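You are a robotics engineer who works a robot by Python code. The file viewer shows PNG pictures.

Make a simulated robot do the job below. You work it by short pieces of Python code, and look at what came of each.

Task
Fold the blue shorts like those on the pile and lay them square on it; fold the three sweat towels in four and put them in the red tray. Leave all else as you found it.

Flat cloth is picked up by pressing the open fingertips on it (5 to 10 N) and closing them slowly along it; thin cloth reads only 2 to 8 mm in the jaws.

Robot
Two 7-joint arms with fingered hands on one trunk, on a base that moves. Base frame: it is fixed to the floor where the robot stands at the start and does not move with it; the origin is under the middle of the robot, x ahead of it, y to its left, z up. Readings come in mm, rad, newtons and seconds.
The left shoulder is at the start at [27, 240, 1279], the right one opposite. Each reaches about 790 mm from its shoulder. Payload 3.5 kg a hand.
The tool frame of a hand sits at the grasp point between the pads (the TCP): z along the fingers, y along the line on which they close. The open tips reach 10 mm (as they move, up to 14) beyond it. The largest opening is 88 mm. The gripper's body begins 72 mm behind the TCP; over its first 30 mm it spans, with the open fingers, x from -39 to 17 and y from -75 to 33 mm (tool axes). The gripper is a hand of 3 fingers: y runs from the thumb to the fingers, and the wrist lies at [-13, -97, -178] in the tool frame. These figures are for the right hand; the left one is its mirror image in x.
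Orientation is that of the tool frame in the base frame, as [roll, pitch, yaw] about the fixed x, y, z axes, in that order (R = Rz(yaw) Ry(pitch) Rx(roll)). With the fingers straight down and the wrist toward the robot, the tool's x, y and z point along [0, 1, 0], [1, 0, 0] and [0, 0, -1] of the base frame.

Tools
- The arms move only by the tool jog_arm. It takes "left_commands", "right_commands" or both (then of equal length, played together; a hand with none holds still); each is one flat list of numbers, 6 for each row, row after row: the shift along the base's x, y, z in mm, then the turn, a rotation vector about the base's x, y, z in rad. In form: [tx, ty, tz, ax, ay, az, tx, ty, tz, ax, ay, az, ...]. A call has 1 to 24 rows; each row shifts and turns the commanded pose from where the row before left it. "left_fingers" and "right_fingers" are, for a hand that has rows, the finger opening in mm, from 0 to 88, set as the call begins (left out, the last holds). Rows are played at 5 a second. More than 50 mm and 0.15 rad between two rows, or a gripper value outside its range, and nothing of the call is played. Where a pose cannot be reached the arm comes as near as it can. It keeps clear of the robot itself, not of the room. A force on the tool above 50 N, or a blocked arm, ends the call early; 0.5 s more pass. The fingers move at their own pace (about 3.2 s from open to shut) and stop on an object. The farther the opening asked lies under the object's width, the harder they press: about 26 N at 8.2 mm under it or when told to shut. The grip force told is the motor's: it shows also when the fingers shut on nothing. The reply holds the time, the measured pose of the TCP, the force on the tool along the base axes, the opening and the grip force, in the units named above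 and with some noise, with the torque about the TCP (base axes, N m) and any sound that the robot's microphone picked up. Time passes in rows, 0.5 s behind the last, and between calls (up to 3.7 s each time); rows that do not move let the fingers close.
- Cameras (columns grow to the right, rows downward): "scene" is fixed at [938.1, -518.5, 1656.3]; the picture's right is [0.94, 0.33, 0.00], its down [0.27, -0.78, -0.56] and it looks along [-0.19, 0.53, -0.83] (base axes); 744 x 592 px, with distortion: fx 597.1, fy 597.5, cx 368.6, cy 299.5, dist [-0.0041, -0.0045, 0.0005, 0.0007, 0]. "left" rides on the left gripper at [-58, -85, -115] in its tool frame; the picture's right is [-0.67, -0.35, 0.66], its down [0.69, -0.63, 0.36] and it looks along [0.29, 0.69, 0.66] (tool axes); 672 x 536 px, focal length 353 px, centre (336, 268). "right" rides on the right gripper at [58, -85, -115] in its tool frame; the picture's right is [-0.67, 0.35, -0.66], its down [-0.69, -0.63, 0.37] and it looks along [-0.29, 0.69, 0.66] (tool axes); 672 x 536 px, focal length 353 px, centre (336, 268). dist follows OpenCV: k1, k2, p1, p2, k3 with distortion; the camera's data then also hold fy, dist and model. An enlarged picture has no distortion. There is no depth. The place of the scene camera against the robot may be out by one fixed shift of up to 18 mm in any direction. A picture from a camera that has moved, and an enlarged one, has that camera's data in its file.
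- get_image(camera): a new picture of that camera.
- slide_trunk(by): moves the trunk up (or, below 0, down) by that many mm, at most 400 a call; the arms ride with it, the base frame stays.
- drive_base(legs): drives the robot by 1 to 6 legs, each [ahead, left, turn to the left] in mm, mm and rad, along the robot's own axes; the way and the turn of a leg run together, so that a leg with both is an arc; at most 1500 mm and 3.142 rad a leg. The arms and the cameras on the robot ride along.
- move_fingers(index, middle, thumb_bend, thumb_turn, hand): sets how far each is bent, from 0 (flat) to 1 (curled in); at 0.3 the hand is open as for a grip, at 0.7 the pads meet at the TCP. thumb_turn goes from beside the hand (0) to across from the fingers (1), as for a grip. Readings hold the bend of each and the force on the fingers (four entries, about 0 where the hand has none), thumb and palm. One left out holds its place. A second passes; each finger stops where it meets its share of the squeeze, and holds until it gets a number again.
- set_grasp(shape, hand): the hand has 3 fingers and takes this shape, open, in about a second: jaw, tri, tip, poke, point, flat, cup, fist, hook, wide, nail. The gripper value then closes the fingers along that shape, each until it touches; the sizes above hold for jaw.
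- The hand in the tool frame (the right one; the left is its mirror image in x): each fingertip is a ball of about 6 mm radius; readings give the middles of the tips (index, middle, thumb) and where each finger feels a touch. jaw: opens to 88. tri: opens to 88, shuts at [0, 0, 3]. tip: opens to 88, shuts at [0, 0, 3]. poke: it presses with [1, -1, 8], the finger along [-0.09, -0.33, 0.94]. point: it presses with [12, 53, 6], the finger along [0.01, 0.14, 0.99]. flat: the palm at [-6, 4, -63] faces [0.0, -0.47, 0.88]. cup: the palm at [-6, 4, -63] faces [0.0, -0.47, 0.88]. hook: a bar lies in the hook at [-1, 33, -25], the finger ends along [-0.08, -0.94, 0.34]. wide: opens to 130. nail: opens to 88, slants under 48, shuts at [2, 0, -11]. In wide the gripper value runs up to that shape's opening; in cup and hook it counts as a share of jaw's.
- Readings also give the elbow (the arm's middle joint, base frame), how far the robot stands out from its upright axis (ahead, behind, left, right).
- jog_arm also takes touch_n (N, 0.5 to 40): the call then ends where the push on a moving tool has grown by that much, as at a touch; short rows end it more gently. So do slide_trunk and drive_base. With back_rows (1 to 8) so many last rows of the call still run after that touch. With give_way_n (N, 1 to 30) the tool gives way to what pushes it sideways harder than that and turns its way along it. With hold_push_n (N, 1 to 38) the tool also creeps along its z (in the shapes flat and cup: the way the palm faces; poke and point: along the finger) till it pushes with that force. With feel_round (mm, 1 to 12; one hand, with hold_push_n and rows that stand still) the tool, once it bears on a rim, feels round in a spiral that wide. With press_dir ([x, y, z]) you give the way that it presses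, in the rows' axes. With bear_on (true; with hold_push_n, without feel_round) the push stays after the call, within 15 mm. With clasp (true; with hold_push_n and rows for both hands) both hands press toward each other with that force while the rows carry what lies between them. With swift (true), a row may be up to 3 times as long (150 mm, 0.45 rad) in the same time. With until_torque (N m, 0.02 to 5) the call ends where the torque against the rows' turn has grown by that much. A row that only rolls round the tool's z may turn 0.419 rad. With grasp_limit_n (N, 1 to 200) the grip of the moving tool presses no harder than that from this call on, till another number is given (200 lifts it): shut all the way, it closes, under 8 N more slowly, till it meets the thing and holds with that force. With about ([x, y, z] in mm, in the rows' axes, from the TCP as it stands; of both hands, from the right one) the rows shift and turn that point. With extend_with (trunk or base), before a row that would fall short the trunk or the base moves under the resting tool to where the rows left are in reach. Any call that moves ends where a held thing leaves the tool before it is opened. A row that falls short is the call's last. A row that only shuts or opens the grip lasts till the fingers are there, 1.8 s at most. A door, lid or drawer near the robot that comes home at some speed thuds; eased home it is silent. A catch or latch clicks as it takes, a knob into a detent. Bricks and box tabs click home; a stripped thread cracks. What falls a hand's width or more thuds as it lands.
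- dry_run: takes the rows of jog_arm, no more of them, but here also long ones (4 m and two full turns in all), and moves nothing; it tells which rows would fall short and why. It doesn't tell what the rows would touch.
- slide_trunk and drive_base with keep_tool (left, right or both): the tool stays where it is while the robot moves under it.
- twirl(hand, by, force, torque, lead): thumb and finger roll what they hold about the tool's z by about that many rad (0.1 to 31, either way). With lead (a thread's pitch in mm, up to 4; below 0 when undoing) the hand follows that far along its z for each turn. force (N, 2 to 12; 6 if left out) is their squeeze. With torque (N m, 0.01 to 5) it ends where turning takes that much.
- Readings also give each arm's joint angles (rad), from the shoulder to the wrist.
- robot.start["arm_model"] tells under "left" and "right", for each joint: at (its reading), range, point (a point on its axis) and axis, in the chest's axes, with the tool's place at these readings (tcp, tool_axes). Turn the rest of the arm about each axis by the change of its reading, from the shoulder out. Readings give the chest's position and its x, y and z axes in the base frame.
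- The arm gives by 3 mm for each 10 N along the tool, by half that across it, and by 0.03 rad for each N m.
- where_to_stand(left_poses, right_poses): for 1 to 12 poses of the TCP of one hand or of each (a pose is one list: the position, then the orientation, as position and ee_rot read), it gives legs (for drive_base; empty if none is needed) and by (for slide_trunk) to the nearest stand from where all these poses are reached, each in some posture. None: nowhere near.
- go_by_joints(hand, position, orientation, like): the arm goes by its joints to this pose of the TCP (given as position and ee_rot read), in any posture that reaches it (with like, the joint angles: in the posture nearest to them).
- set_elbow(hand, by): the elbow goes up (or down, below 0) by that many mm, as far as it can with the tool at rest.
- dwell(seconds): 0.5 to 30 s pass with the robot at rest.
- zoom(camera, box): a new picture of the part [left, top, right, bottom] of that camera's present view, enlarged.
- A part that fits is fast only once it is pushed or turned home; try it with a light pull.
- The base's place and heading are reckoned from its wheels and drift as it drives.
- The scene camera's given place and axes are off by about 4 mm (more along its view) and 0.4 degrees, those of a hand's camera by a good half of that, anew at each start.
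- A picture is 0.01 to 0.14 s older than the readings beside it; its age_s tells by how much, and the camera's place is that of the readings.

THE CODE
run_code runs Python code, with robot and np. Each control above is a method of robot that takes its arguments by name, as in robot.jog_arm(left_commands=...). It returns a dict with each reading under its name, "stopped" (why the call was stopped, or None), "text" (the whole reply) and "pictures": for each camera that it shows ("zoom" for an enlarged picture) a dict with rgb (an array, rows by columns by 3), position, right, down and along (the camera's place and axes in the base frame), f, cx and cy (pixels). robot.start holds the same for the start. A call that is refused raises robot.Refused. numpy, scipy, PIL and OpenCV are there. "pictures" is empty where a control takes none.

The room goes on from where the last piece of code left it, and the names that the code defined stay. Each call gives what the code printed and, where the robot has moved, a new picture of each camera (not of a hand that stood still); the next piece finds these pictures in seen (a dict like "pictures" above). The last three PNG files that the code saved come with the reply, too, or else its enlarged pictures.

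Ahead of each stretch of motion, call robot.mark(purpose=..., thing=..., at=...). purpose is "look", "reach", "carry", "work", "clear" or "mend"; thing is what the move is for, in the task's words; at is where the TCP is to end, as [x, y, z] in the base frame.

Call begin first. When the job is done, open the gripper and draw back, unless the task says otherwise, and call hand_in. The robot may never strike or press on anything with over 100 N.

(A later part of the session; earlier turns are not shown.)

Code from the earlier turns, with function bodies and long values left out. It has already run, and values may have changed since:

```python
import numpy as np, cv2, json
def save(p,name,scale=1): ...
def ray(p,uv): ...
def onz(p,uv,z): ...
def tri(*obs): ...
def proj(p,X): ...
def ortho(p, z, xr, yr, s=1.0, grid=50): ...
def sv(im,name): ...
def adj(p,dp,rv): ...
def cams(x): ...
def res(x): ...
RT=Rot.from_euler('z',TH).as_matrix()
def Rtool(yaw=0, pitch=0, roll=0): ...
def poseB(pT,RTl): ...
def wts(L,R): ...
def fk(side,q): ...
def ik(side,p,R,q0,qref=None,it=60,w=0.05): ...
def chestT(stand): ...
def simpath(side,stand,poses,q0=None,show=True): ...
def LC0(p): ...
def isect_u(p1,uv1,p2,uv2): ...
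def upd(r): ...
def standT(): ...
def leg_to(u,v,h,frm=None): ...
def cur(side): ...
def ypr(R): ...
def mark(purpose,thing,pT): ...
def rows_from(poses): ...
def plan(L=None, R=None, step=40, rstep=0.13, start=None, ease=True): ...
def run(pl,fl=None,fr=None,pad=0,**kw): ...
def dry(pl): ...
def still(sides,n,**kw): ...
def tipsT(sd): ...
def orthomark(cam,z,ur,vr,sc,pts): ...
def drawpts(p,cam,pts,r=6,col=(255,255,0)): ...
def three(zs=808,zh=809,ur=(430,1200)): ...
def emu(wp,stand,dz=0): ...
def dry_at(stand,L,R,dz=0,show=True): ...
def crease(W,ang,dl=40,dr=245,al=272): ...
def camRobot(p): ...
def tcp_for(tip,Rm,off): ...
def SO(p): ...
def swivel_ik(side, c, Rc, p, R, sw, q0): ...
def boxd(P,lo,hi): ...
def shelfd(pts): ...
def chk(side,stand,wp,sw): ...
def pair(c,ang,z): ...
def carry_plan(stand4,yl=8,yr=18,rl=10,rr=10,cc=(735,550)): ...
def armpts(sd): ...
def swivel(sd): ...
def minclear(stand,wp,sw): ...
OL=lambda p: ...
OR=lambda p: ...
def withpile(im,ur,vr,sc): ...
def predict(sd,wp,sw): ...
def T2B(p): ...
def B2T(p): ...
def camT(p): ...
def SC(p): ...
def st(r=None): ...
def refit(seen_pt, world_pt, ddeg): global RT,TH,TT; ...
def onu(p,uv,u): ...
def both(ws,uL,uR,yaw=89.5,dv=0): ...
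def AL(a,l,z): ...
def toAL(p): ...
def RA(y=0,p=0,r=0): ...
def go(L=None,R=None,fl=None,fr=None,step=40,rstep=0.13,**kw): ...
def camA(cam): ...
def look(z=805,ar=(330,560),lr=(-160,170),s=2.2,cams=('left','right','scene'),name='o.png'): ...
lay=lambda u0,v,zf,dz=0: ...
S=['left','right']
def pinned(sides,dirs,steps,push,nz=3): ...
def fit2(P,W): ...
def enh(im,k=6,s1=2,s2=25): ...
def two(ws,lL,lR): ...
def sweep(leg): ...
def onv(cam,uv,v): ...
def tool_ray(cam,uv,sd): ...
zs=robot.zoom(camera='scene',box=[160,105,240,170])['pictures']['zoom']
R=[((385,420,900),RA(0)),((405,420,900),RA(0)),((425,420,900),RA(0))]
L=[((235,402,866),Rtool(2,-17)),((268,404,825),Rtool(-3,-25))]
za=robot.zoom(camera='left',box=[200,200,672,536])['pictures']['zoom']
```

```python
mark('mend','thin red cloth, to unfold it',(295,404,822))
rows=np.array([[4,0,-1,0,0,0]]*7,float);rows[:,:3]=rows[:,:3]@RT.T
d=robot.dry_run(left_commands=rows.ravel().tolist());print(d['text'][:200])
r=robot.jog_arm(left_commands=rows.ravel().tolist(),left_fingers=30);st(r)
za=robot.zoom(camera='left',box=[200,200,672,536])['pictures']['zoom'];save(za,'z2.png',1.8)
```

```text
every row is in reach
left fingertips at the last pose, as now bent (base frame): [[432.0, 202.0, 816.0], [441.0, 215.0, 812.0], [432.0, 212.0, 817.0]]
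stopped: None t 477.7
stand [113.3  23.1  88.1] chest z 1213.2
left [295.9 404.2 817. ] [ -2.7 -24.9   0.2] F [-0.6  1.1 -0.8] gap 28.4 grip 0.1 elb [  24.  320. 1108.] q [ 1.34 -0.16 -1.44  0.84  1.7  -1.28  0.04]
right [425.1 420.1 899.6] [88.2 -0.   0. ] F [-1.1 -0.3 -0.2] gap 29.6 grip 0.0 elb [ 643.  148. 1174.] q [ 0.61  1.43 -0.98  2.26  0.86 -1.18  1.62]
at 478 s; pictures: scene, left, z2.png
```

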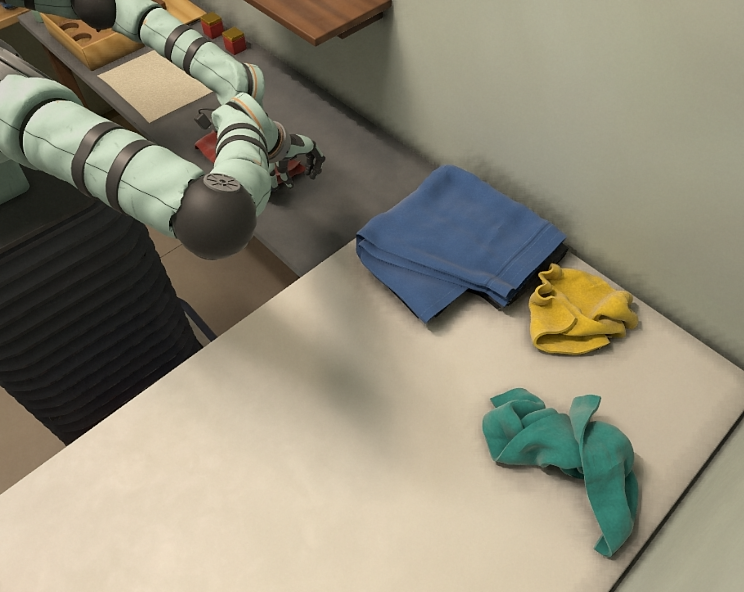

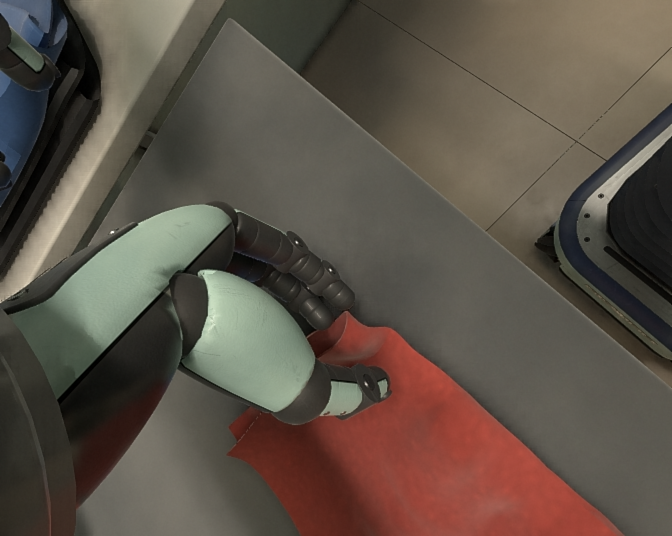

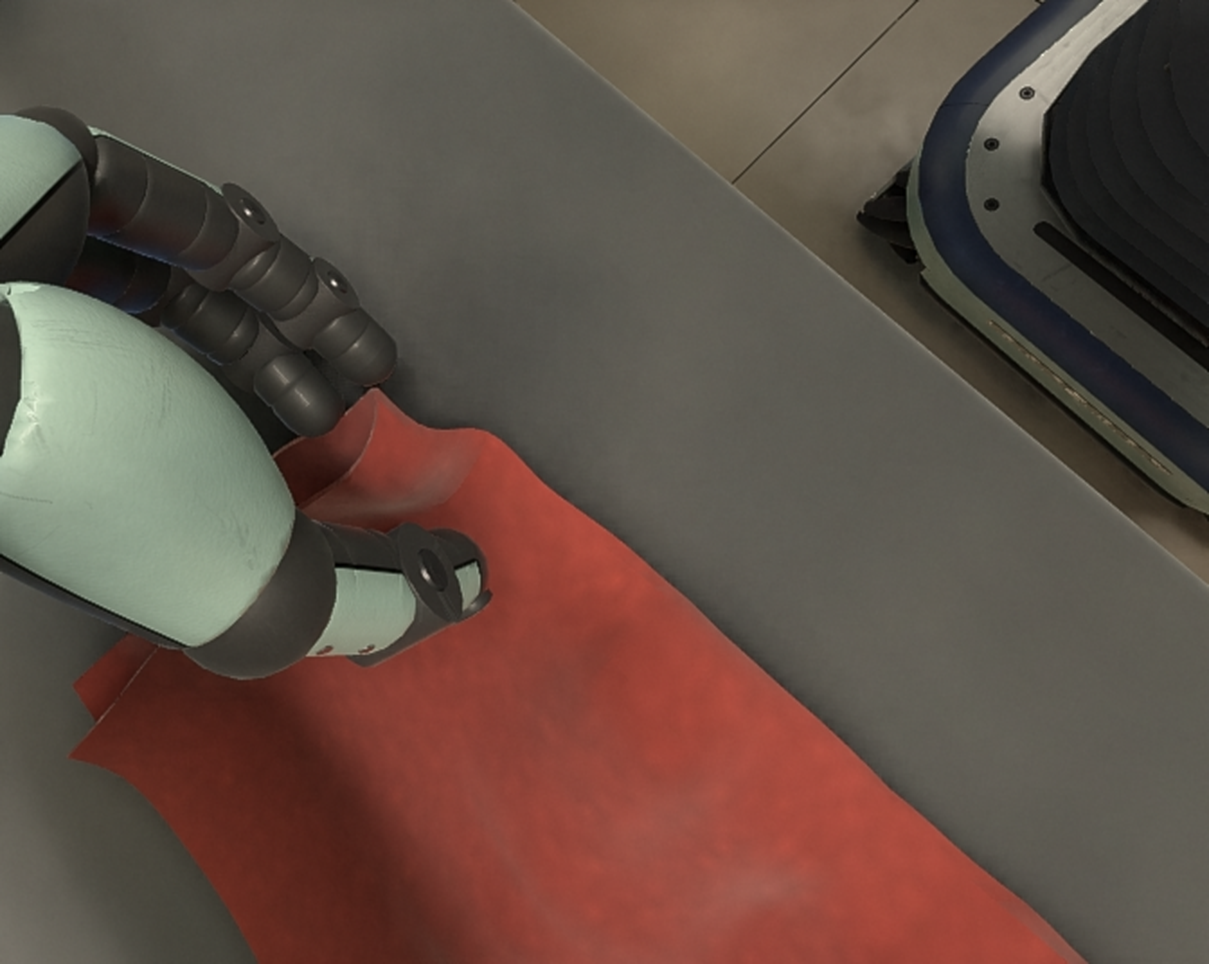

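```python
L=[((285,408,855),Rtool(5,-15)),((190,440,880),Rtool(45,-3)),((100,470,860),RA(0))]
R=[((425,422,900),RA(0)),((385,450,885),RA(0)),((295,475,860),RA(0))]
mark('mend','thin red cloth, to unfold it',R[-1][0])
r=go(L=L,R=R,fl=26,fr=26)
print(swivel('left'),swivel('right'))
look(z=784,ar=(340,540),lr=(-230,90),s=3,cams=('left','right'))
```

```text
stopped: None t 481.1
stand [113.3  23.1  88.1] chest z 1212.4
left [ 98.8 469.7 860.3] [87.8 -0.3  0.1] F [-0.1  0.8 -0.3] gap 24.9 grip 0.0 elb [-199.  342. 1094.] q [ 1.12  0.56 -1.4   1.86  0.97 -1.72  2.14]
right [294.8 475.  860.5] [88.2 -0.1  0. ] F [-1.4 -1.1  0. ] gap 25.5 grip 0.1 elb [ 556.  241. 1077.] q [ 0.79  0.9  -1.09  2.01  0.86 -1.53  1.76]
80.74980761845663 77.26729542935433
at 481 s; pictures: scene, right, left, o.png
```

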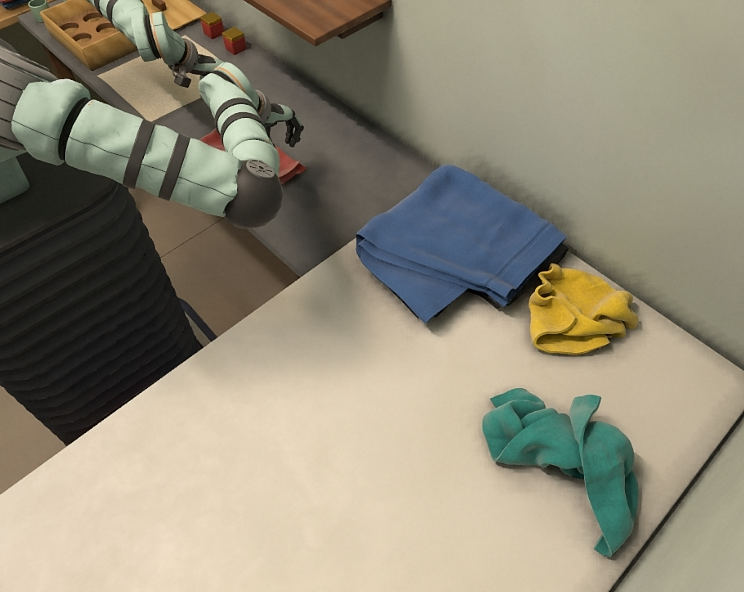

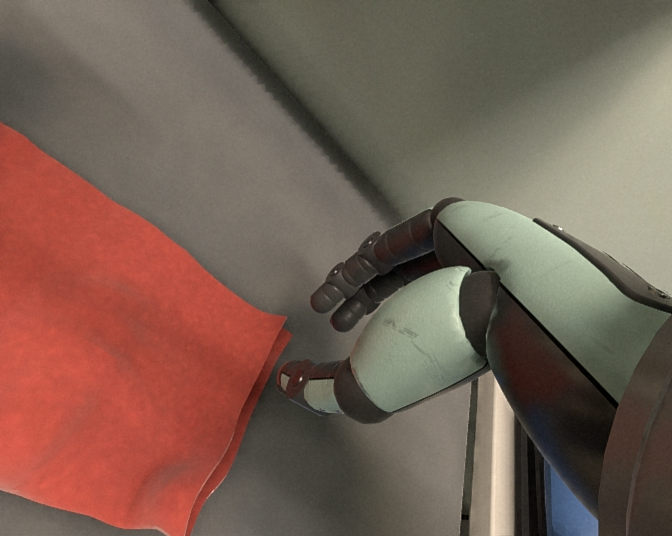

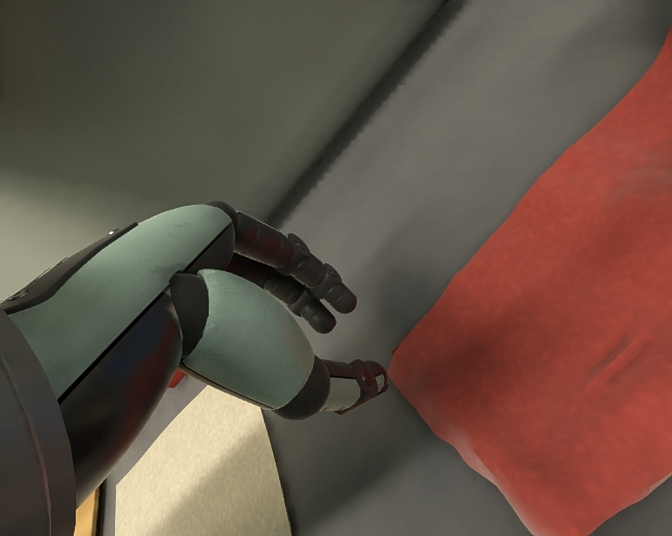

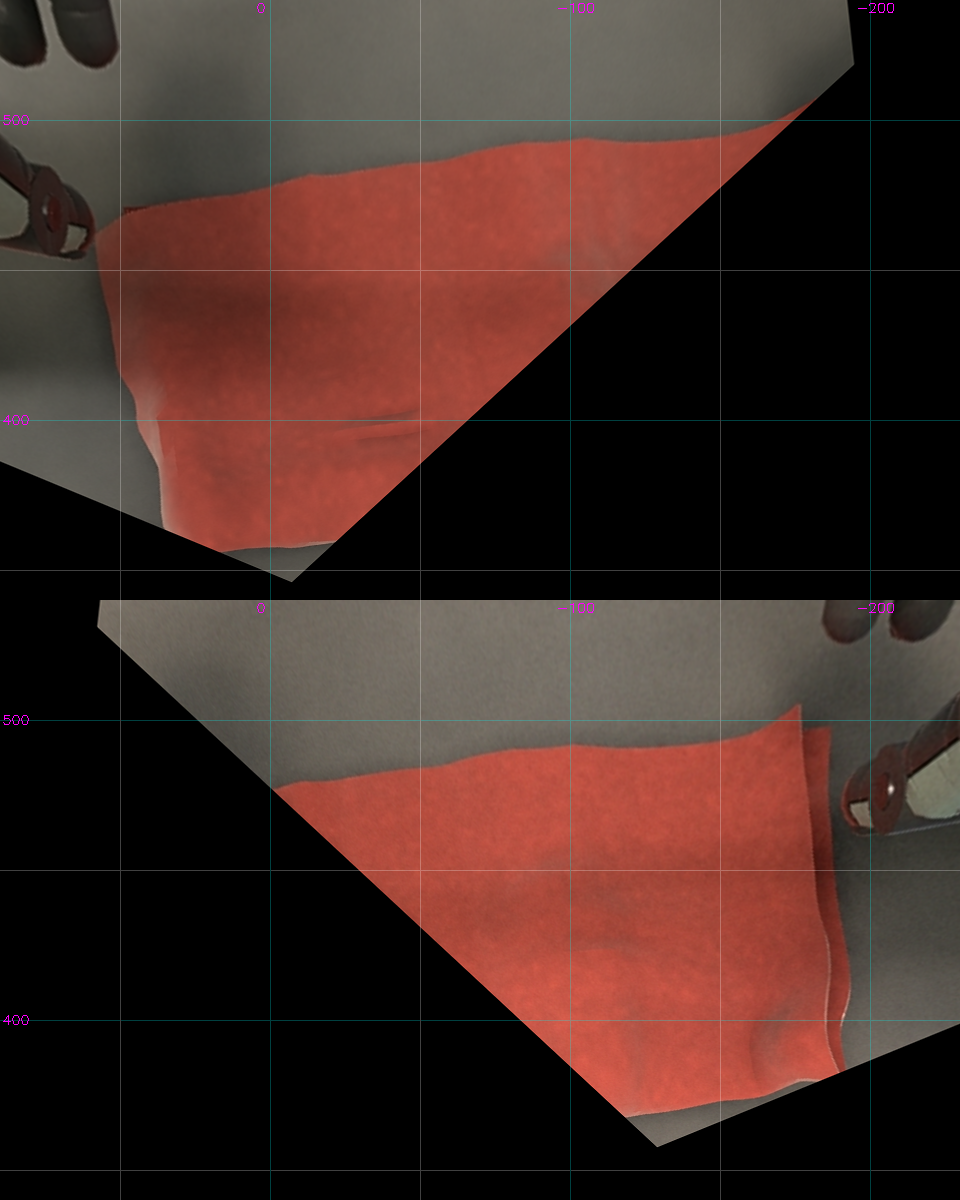

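```python
Rm=RA(7)
mark('mend','thin red cloth, to spread it',AL(466,-157,791))
r=go(L=[(AL(444,33,830),Rm),(AL(444,33,794),Rm)],R=[(AL(466,-157,830),Rm),(AL(466,-157,794),Rm)],fl=36,fr=36,step=25)
r=still(S,5,hold_push_n=7);st(r)
r=still(S,10,hold_push_n=7,left_fingers=0,right_fingers=0);st(r)
za=robot.zoom(camera='left',box=[230,180,560,480])['pictures']['zoom'];zb=robot.zoom(camera='right',box=[112,180,442,480])['pictures']['zoom']
sv(np.hstack([za['rgb'],zb['rgb']]),'z2.png')
```

```text
stopped: None t 482.3
stand [113.3  23.1  88.1] chest z 1212.4
left [ 95.8 467.9 793.5] [95.4  0.4 -0.1] F [-0.4 -0.1  0.2] gap 32.8 grip 0.2 elb [-181.  325. 1053.] q [ 1.    0.47 -1.44  1.68  0.82 -1.68  2.24]
right [285.3 483.5 794.4] [94.8  0.3 -0.1] F [-0.6  0.3  0.4] gap 34.8 grip 0.1 elb [ 539.  236. 1050.] q [ 0.73  0.82 -1.15  1.82  0.66 -1.26  1.58]
stopped: None t 483.9
stand [113.3  23.1  88.1] chest z 1212.5
left [ 95.1 468.1 791.5] [95.2  0.5 -0.2] F [-1.2 -0.1  6.7] gap 37.1 grip 0.1 elb [-181.  324. 1052.] q [ 1.    0.46 -1.44  1.67  0.81 -1.67  2.24]
right [284.7 483.5 792.2] [94.8  0.5  0. ] F [-0.8  1.4  6.4] gap 35.7 grip 0.1 elb [ 538.  236. 1048.] q [ 0.73  0.81 -1.15  1.81  0.64 -1.25  1.58]
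stopped: None t 488.5
stand [113.3  23.1  88.1] chest z 1212.5
left [ 95.1 468.4 790.2] [95.2  0.6 -0.1] F [ 0.1 -0.3  6.2] gap 0.0 grip 25.7 elb [-180.  323. 1051.] q [ 1.    0.46 -1.44  1.67  0.8  -1.67  2.23]
right [286.1 483.3 792.7] [94.8  0.5 -0.2] F [ 2.  -1.3  8.3] gap 0.0 grip 26.3 elb [ 538.  236. 1048.] q [ 0.73  0.81 -1.15  1.81  0.65 -1.25  1.57]
at 489 s; pictures: scene, right, left, z2.png
```

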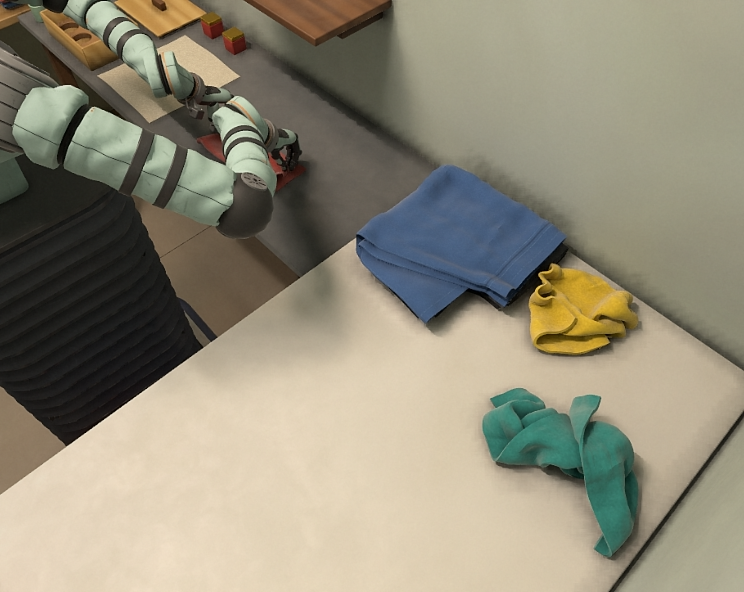

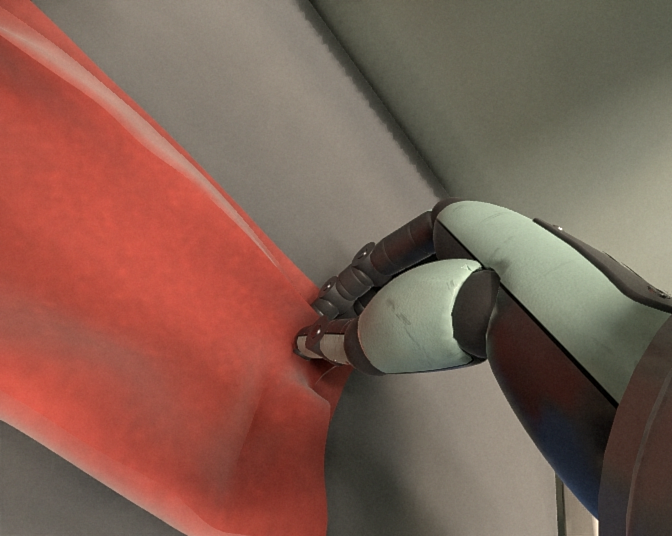

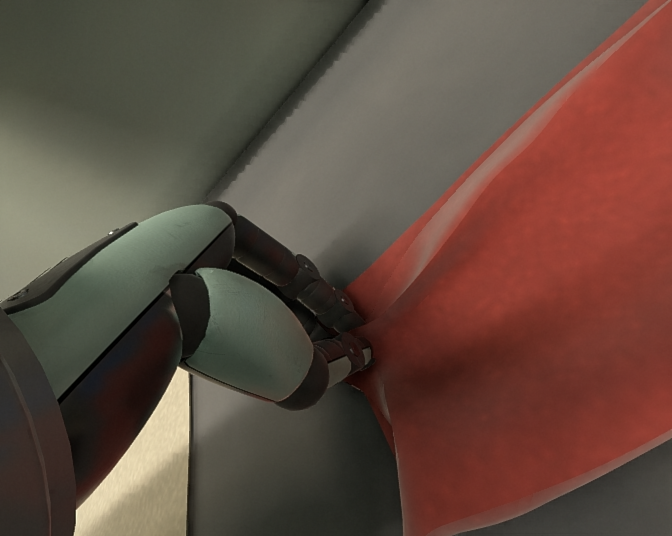

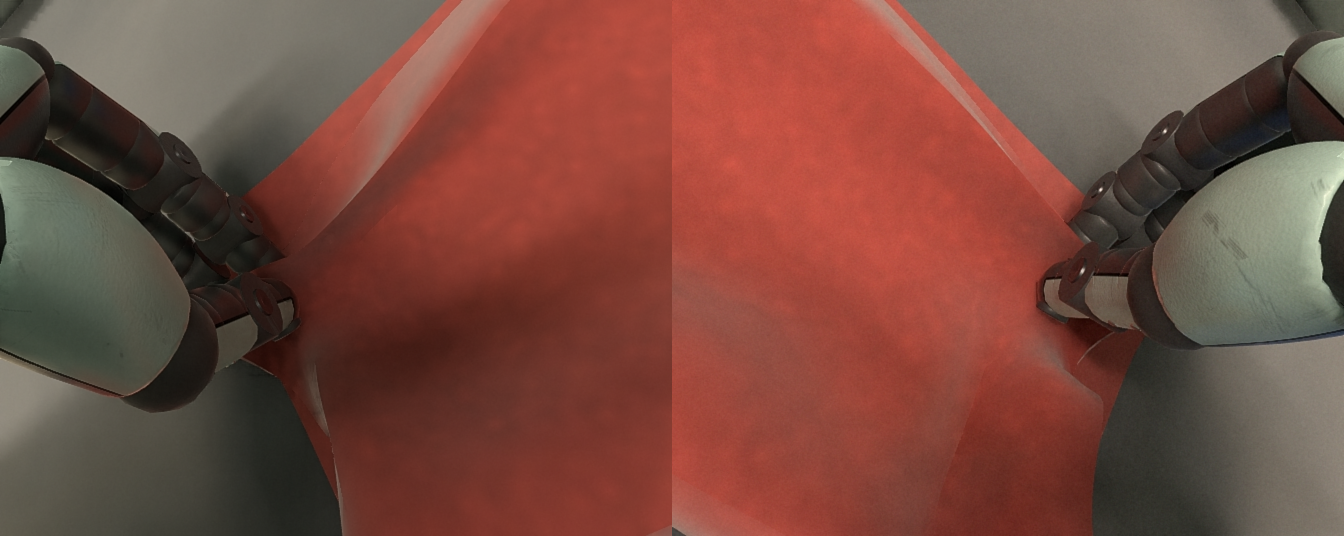

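```python
pL=toAL(cur('left')[0]);pR=toAL(cur('right')[0])
mark('mend','thin red cloth, to spread it',AL(pR[0]-12,pR[1],835))
r=go(L=[(AL(pL[0]-12,pL[1],835),Rm)],R=[(AL(pR[0]-12,pR[1],835),Rm)],step=15)
```

```text
stopped: None t 490.0
stand [113.3  23.1  88.1] chest z 1212.4
left [ 94.6 456.8 831.1] [95.2 -0.1  0.3] F [ 0.6 -0.7 -0.7] gap 0.0 grip 25.8 elb [-190.  327. 1060.] q [ 1.01  0.5  -1.38  1.82  0.93 -1.84  2.28]
right [284.9 471.7 831.4] [95.2 -0.1  0.4] F [-1.3  0.2  0.4] gap 0.0 grip 26.2 elb [ 553.  234. 1064.] q [ 0.74  0.88 -1.11  1.96  0.76 -1.36  1.6 ]
at 490 s; pictures: scene, right, left
```

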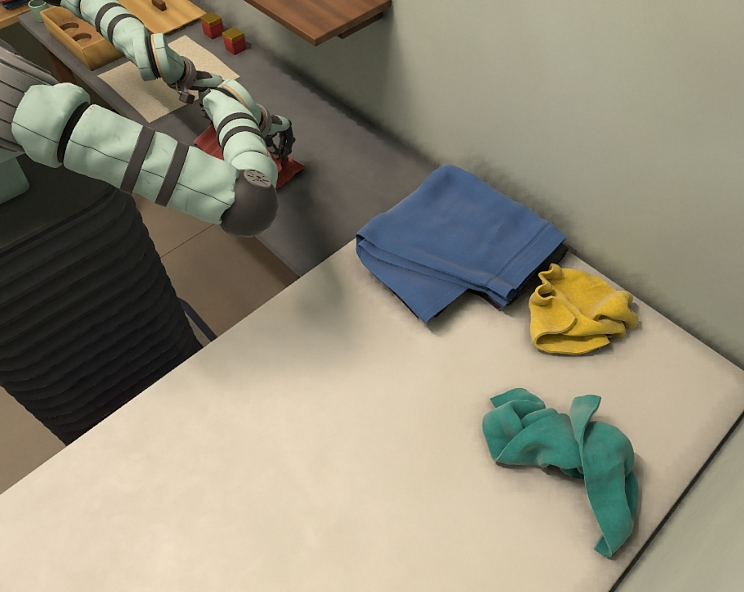

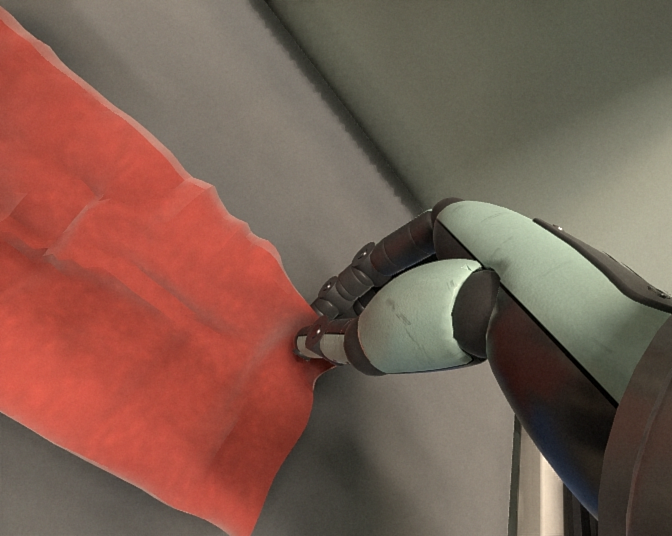

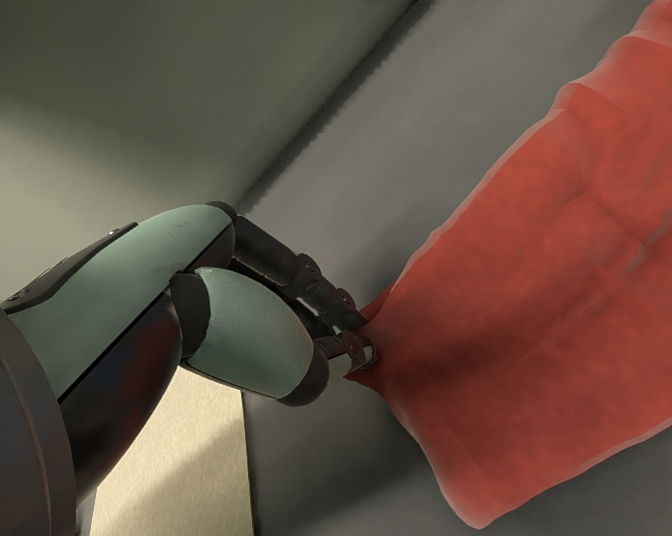

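```python
def pair(uc,v,z,yaw,pitch,half=95.2):
    d=np.array([np.sin(np.radians(yaw)),-np.cos(np.radians(yaw)),0])*half;c=np.array([uc,v,z],float);Rm=Rtool(yaw,pitch)
    return (c-d,Rm),(c+d,Rm)
print(np.linalg.norm(cur('left')[0]-cur('right')[0]))
ws=[pair(180,440,900,94,-5,94.5),pair(140,400,980,92,-14,94.5),pair(103,362,1030,90,-20,94.5)]
L=[w[0] for w in ws];R=[w[1] for w in ws]
predict('left',L,swivel('left'));predict('right',R,swivel('right'))
mark('mend','thin red cloth, to spread it',R[-1][0])
r=go(L=L,R=R,step=30)
```

```text
190.92226166688891
left [ 86. 433. 900.] e 0 sw 75 E [-208.  333. 1081.] W [  79.  352. 1086.] shelf 201
left [ 46. 397. 980.] e 0 sw 75 E [-247.  335. 1121.] W [  35.  345. 1176.] shelf 222
left [   8.  362. 1030.] e 0 sw 75 E [-280.  326. 1149.] W [  -4.  332. 1230.] shelf 237
right [274. 447. 900.] e 0 sw 77 E [ 556.  253. 1091.] W [ 292.  367. 1086.] shelf 186
right [234. 403. 980.] e 0 sw 77 E [ 528.  299. 1132.] W [ 249.  353. 1176.] shelf 221
right [ 198.  362. 1030.] e 0 sw 77 E [ 489.  332. 1159.] W [ 210.  332. 1230.] shelf 249
stopped: None t 492.6
stand [113.3  23.1  88.1] chest z 1211.6
left [   8.8  361.6 1030.4] [ 89.6 -20.1  -0.3] F [-0.1  0.3  0.2] gap 0.0 grip 25.7 elb [-291.  329. 1211.] q [ 1.32  1.   -1.07  2.38  1.98 -2.05  2.34]
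right [ 197.3  362.2 1030.6] [ 90.  -20.3  -0.3] F [-0.4  0.3 -0.1] gap 0.0 grip 26.6 elb [ 496.  335. 1216.] q [ 1.42  0.84 -1.15  2.28  1.97 -2.05  2.35]
at 493 s; pictures: scene, right, left
```

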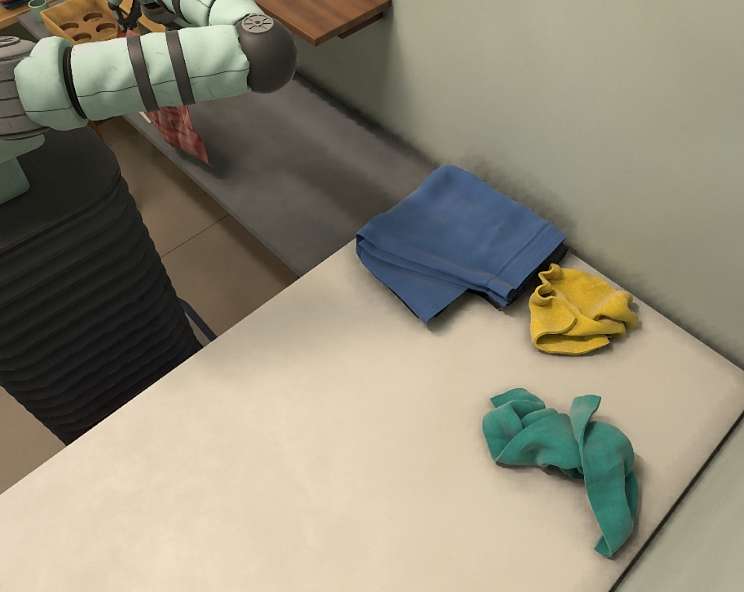

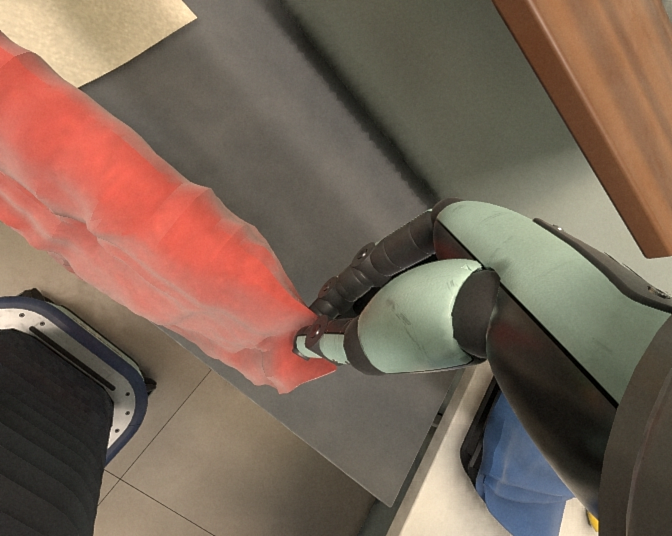

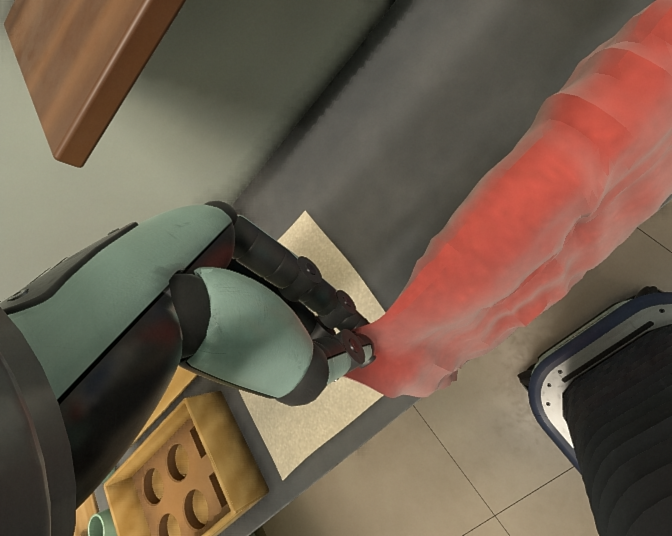

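```python
zs=robot.zoom(camera='scene',box=[125,90,235,180])['pictures']['zoom'];save(zs,'z1.png',1.4)
cs=SC(zs)
print(swivel('left'),swivel('right'))
path=[(364,1012,-19),(388,988,-17),(432,945,-12),(482,895,-5),(530,848,0),(562,817,2),(582,795,2)]
ws=[pair(103,v,z,90,p,93.8) for v,z,p in path];L=[w[0] for w in ws];R=[w[1] for w in ws]
predict('left',L,swivel('left'));predict('right',R,swivel('right'))
print(proj(cs,np.array([[222,357,781],[222,357,805],[222,340,805],[222,375,805]]))*1.4)
```

```text
86.15530022615907 87.0797476758564
left [   9.  364. 1012.] e 0 sw 86 E [-290.  329. 1191.] W [  -3.  330. 1212.] shelf 249
left [  9. 388. 988.] e 0 sw 86 E [-290.  327. 1177.] W [  -3.  347. 1186.] shelf 231
left [  9. 432. 945.] e 0 sw 86 E [-286.  324. 1154.] W [  -3.  374. 1139.] shelf 188
left [  9. 482. 895.] e 0 sw 86 E [-276.  321. 1125.] W [  -3.  401. 1081.] shelf 152
left [  9. 530. 848.] e 0 sw 86 E [-258.  322. 1100.] W [  -3.  433. 1026.] shelf 124
left [  9. 562. 817.] e 0 sw 86 E [-239.  324. 1085.] W [ -3. 459. 991.] shelf 115
left [  9. 582. 795.] e 0 sw 86 E [-222.  326. 1076.] W [ -3. 479. 969.] shelf 115
right [ 197.  364. 1012.] e 0 sw 87 E [ 496.  334. 1194.] W [ 209.  330. 1212.] shelf 252
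right [197. 388. 988.] e 0 sw 87 E [ 496.  332. 1181.] W [ 209.  347. 1186.] shelf 231
right [197. 432. 945.] e 0 sw 87 E [ 493.  329. 1157.] W [ 209.  374. 1139.] shelf 188
right [197. 482. 895.] e 0 sw 87 E [ 483.  326. 1128.] W [ 209.  401. 1081.] shelf 152
right [197. 530. 848.] e 0 sw 87 E [ 464.  324. 1103.] W [ 209.  433. 1026.] shelf 124
right [197. 562. 817.] e 0 sw 87 E [ 444.  325. 1088.] W [209. 459. 991.] shelf 115
right [197. 582. 795.] e 0 sw 87 E [ 426.  325. 1079.] W [209. 479. 969.] shelf 115
[[907.13498921 892.86889272]
 [885.54086874 815.16525   ]
 [822.40809911 852.68135668]
 [951.6373362  775.88799132]]
at 493 s; pictures: z1.png
```

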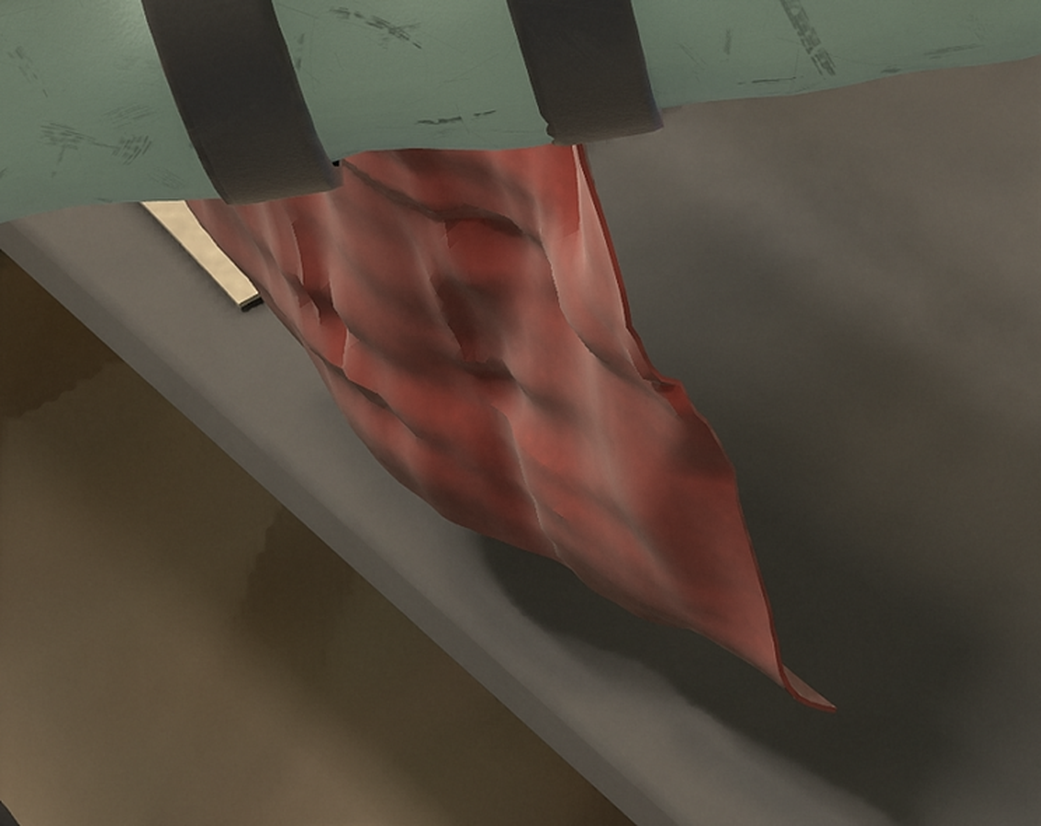

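```python
path=[(325,1018,-23),(305,985,-25),(322,955,-23),(385,922,-16),(470,872,-6),(535,828,0),(566,807,2),(583,795,2)]
ws=[pair(103,v,z,90,p,93.8) for v,z,p in path];L=[w[0] for w in ws];R=[w[1] for w in ws]
mark('mend','thin red cloth, laid flat in its old place',R[-1][0])
r=go(L=L,R=R,step=32)
zs=robot.zoom(camera='scene',box=[130,50,330,200])['pictures']['zoom'];save(zs,'z1.png',1.4)
```

```text
stopped: None t 496.7
stand [113.3  23.1  88.1] chest z 1212.1
left [  9.7 583.1 794.6] [90.1  1.7 -0.1] F [ 1.3 -0.5  0.1] gap 0.0 grip 25.7 elb [-222.  312. 1055.] q [ 0.92  0.59 -1.18  1.41  0.71 -1.22  1.61]
right [197.3 583.1 794.4] [90.   2.2  0.1] F [-0.5  0.3  0.7] gap 0.0 grip 25.8 elb [ 428.  313. 1061.] q [ 1.02  0.47 -1.27  1.31  0.72 -1.19  1.64]
at 497 s; pictures: scene, right, left, z1.png
```

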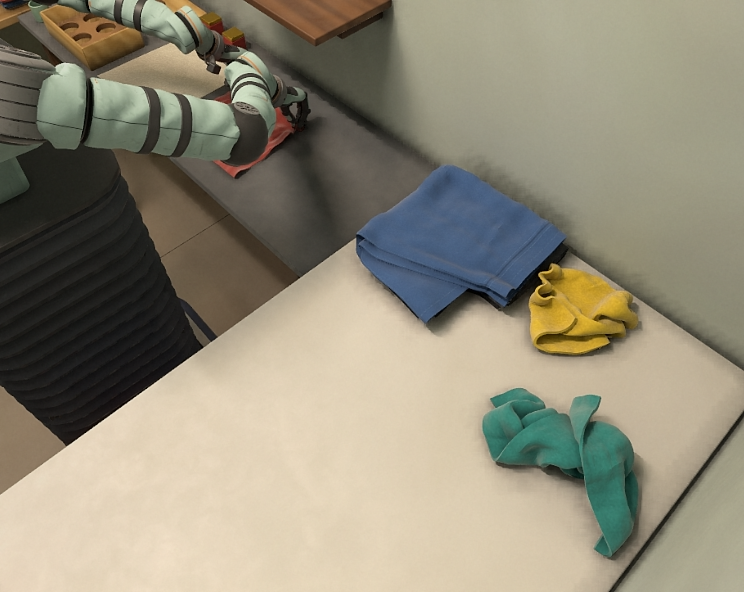

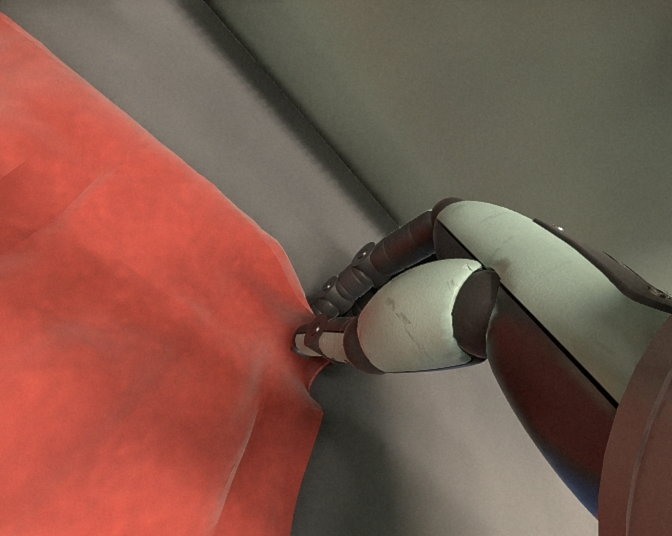

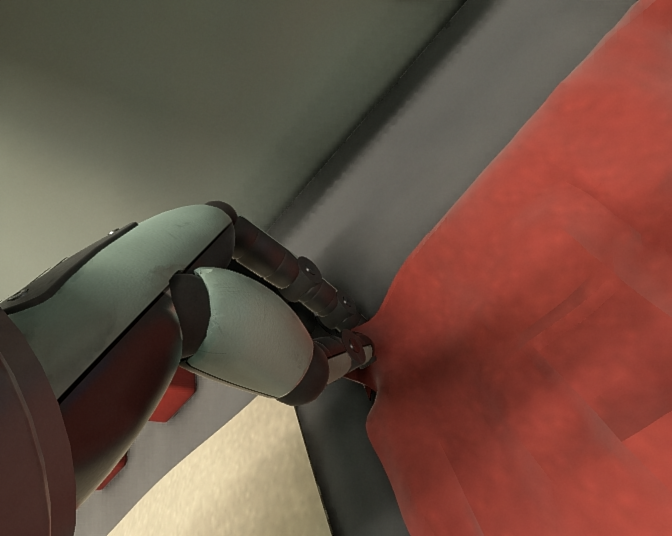

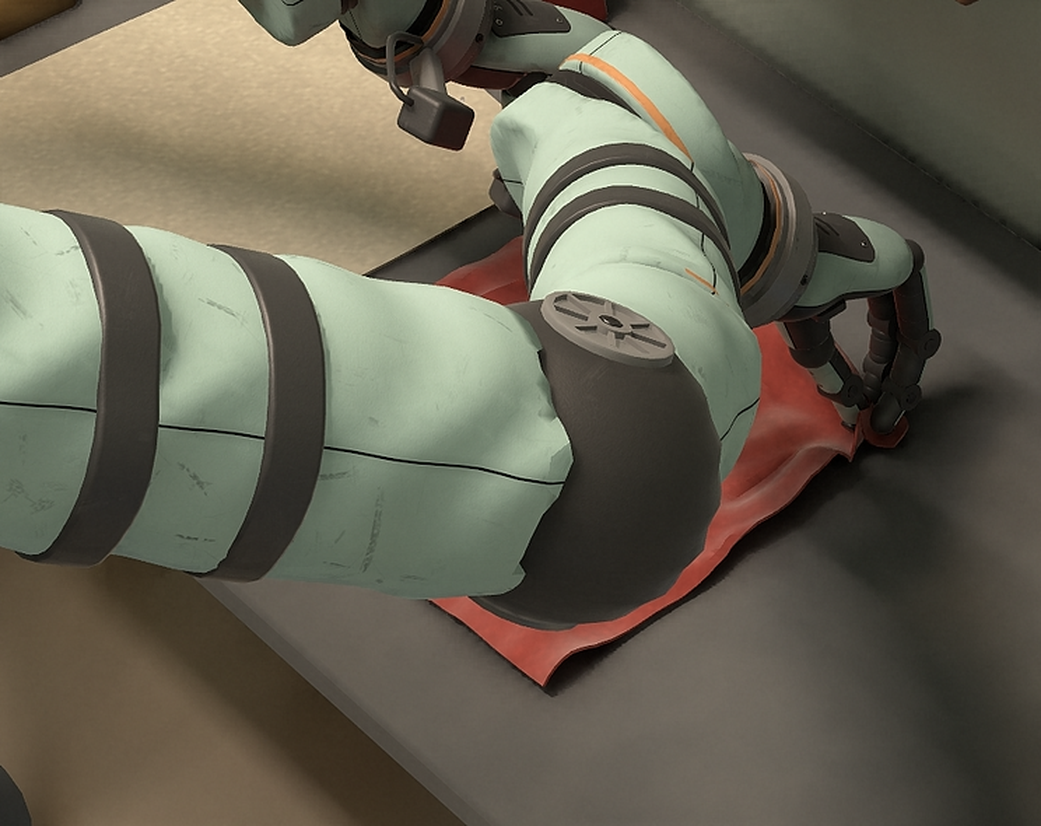

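```python
cs=SC(zs);c0=onz(cs,(545/1.4,688/1.4),783);print(c0.round())
dv=float(np.clip(357-c0[1],-14,5));print(dv)
mark('mend','thin red cloth, let go',(197,590,793))
rows=np.array([[0,(14+dv)/7,-0.35,0,0,0]]*7+[[0]*6]*2,float);rows[:,:3]=rows[:,:3]@RT.T
r=robot.jog_arm(left_commands=rows.ravel().tolist(),right_commands=rows.ravel().tolist(),left_fingers=50,right_fingers=50);st(r)
```

```text
[219. 391. 783.]
-14.0
stopped: None t 499.6
stand [113.3  23.1  88.1] chest z 1212.1
left [ 10.2 583.2 792.3] [90.1  1.7 -0.1] F [0.7 0.8 0.1] gap 49.3 grip 0.1 elb [-221.  311. 1054.] q [ 0.92  0.58 -1.18  1.4   0.7  -1.21  1.61]
right [197.8 583.3 792.5] [90.   2.2  0.1] F [-1.1 -0.5  0.5] gap 49.3 grip 0.0 elb [ 429.  312. 1060.] q [ 1.01  0.47 -1.27  1.3   0.71 -1.18  1.64]
at 500 s; pictures: scene, right, left
```

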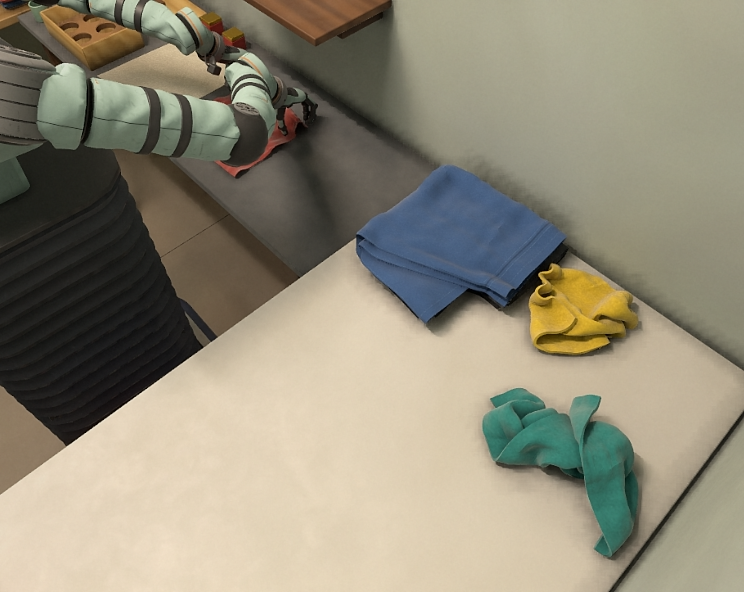

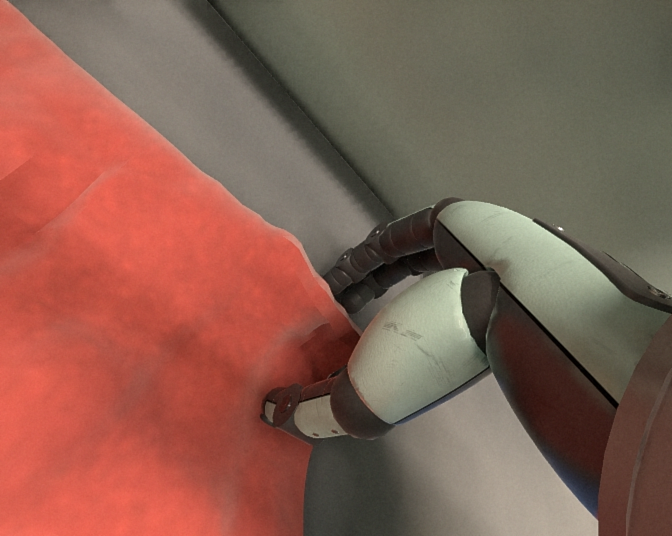

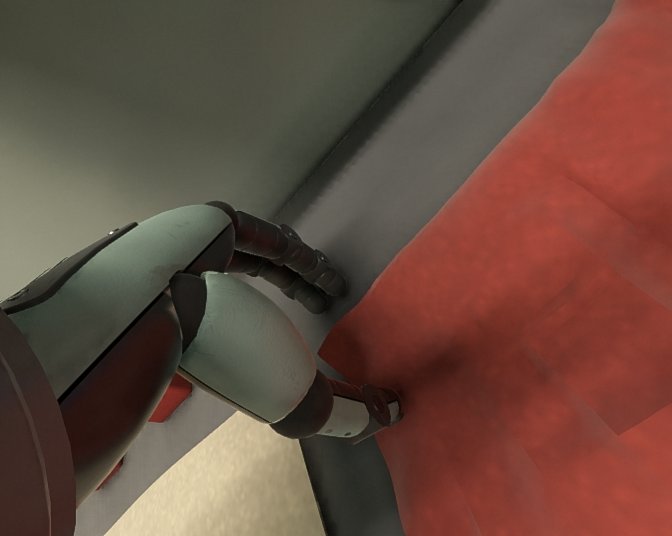

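```python
ws=[pair(103,578,820,90,0,95),pair(103,500,880,90,0,105),pair(105,440,930,90,0,125)];L=[w[0] for w in ws];R=[w[1] for w in ws]
mark('clear','thin red cloth',R[-1][0])
r=go(L=L,R=R)
look(z=784,ar=(310,620),lr=(-170,170),s=2.2,cams=('left','right'))
zs=robot.zoom(camera='scene',box=[130,50,330,200])['pictures']['zoom'];save(zs,'z1.png',1.4)
```

```text
stopped: None t 502.1
stand [113.3  23.1  88.1] chest z 1212.2
left [-20.4 439.3 930. ] [90.1  0.4  0. ] F [-0.6 -0.2 -0.4] gap 49.3 grip 0.1 elb [-315.  282. 1106.] q [ 0.89  0.95 -1.08  2.29  1.1  -1.88  2.06]
right [230.  438.9 930.8] [90.   0.2  0.1] F [-0.6  0.  -0.6] gap 49.3 grip 0.1 elb [ 526.  289. 1109.] q [ 1.01  0.83 -1.17  2.21  1.12 -1.89  2.09]
at 502 s; pictures: scene, right, left, o.png, z1.png
```

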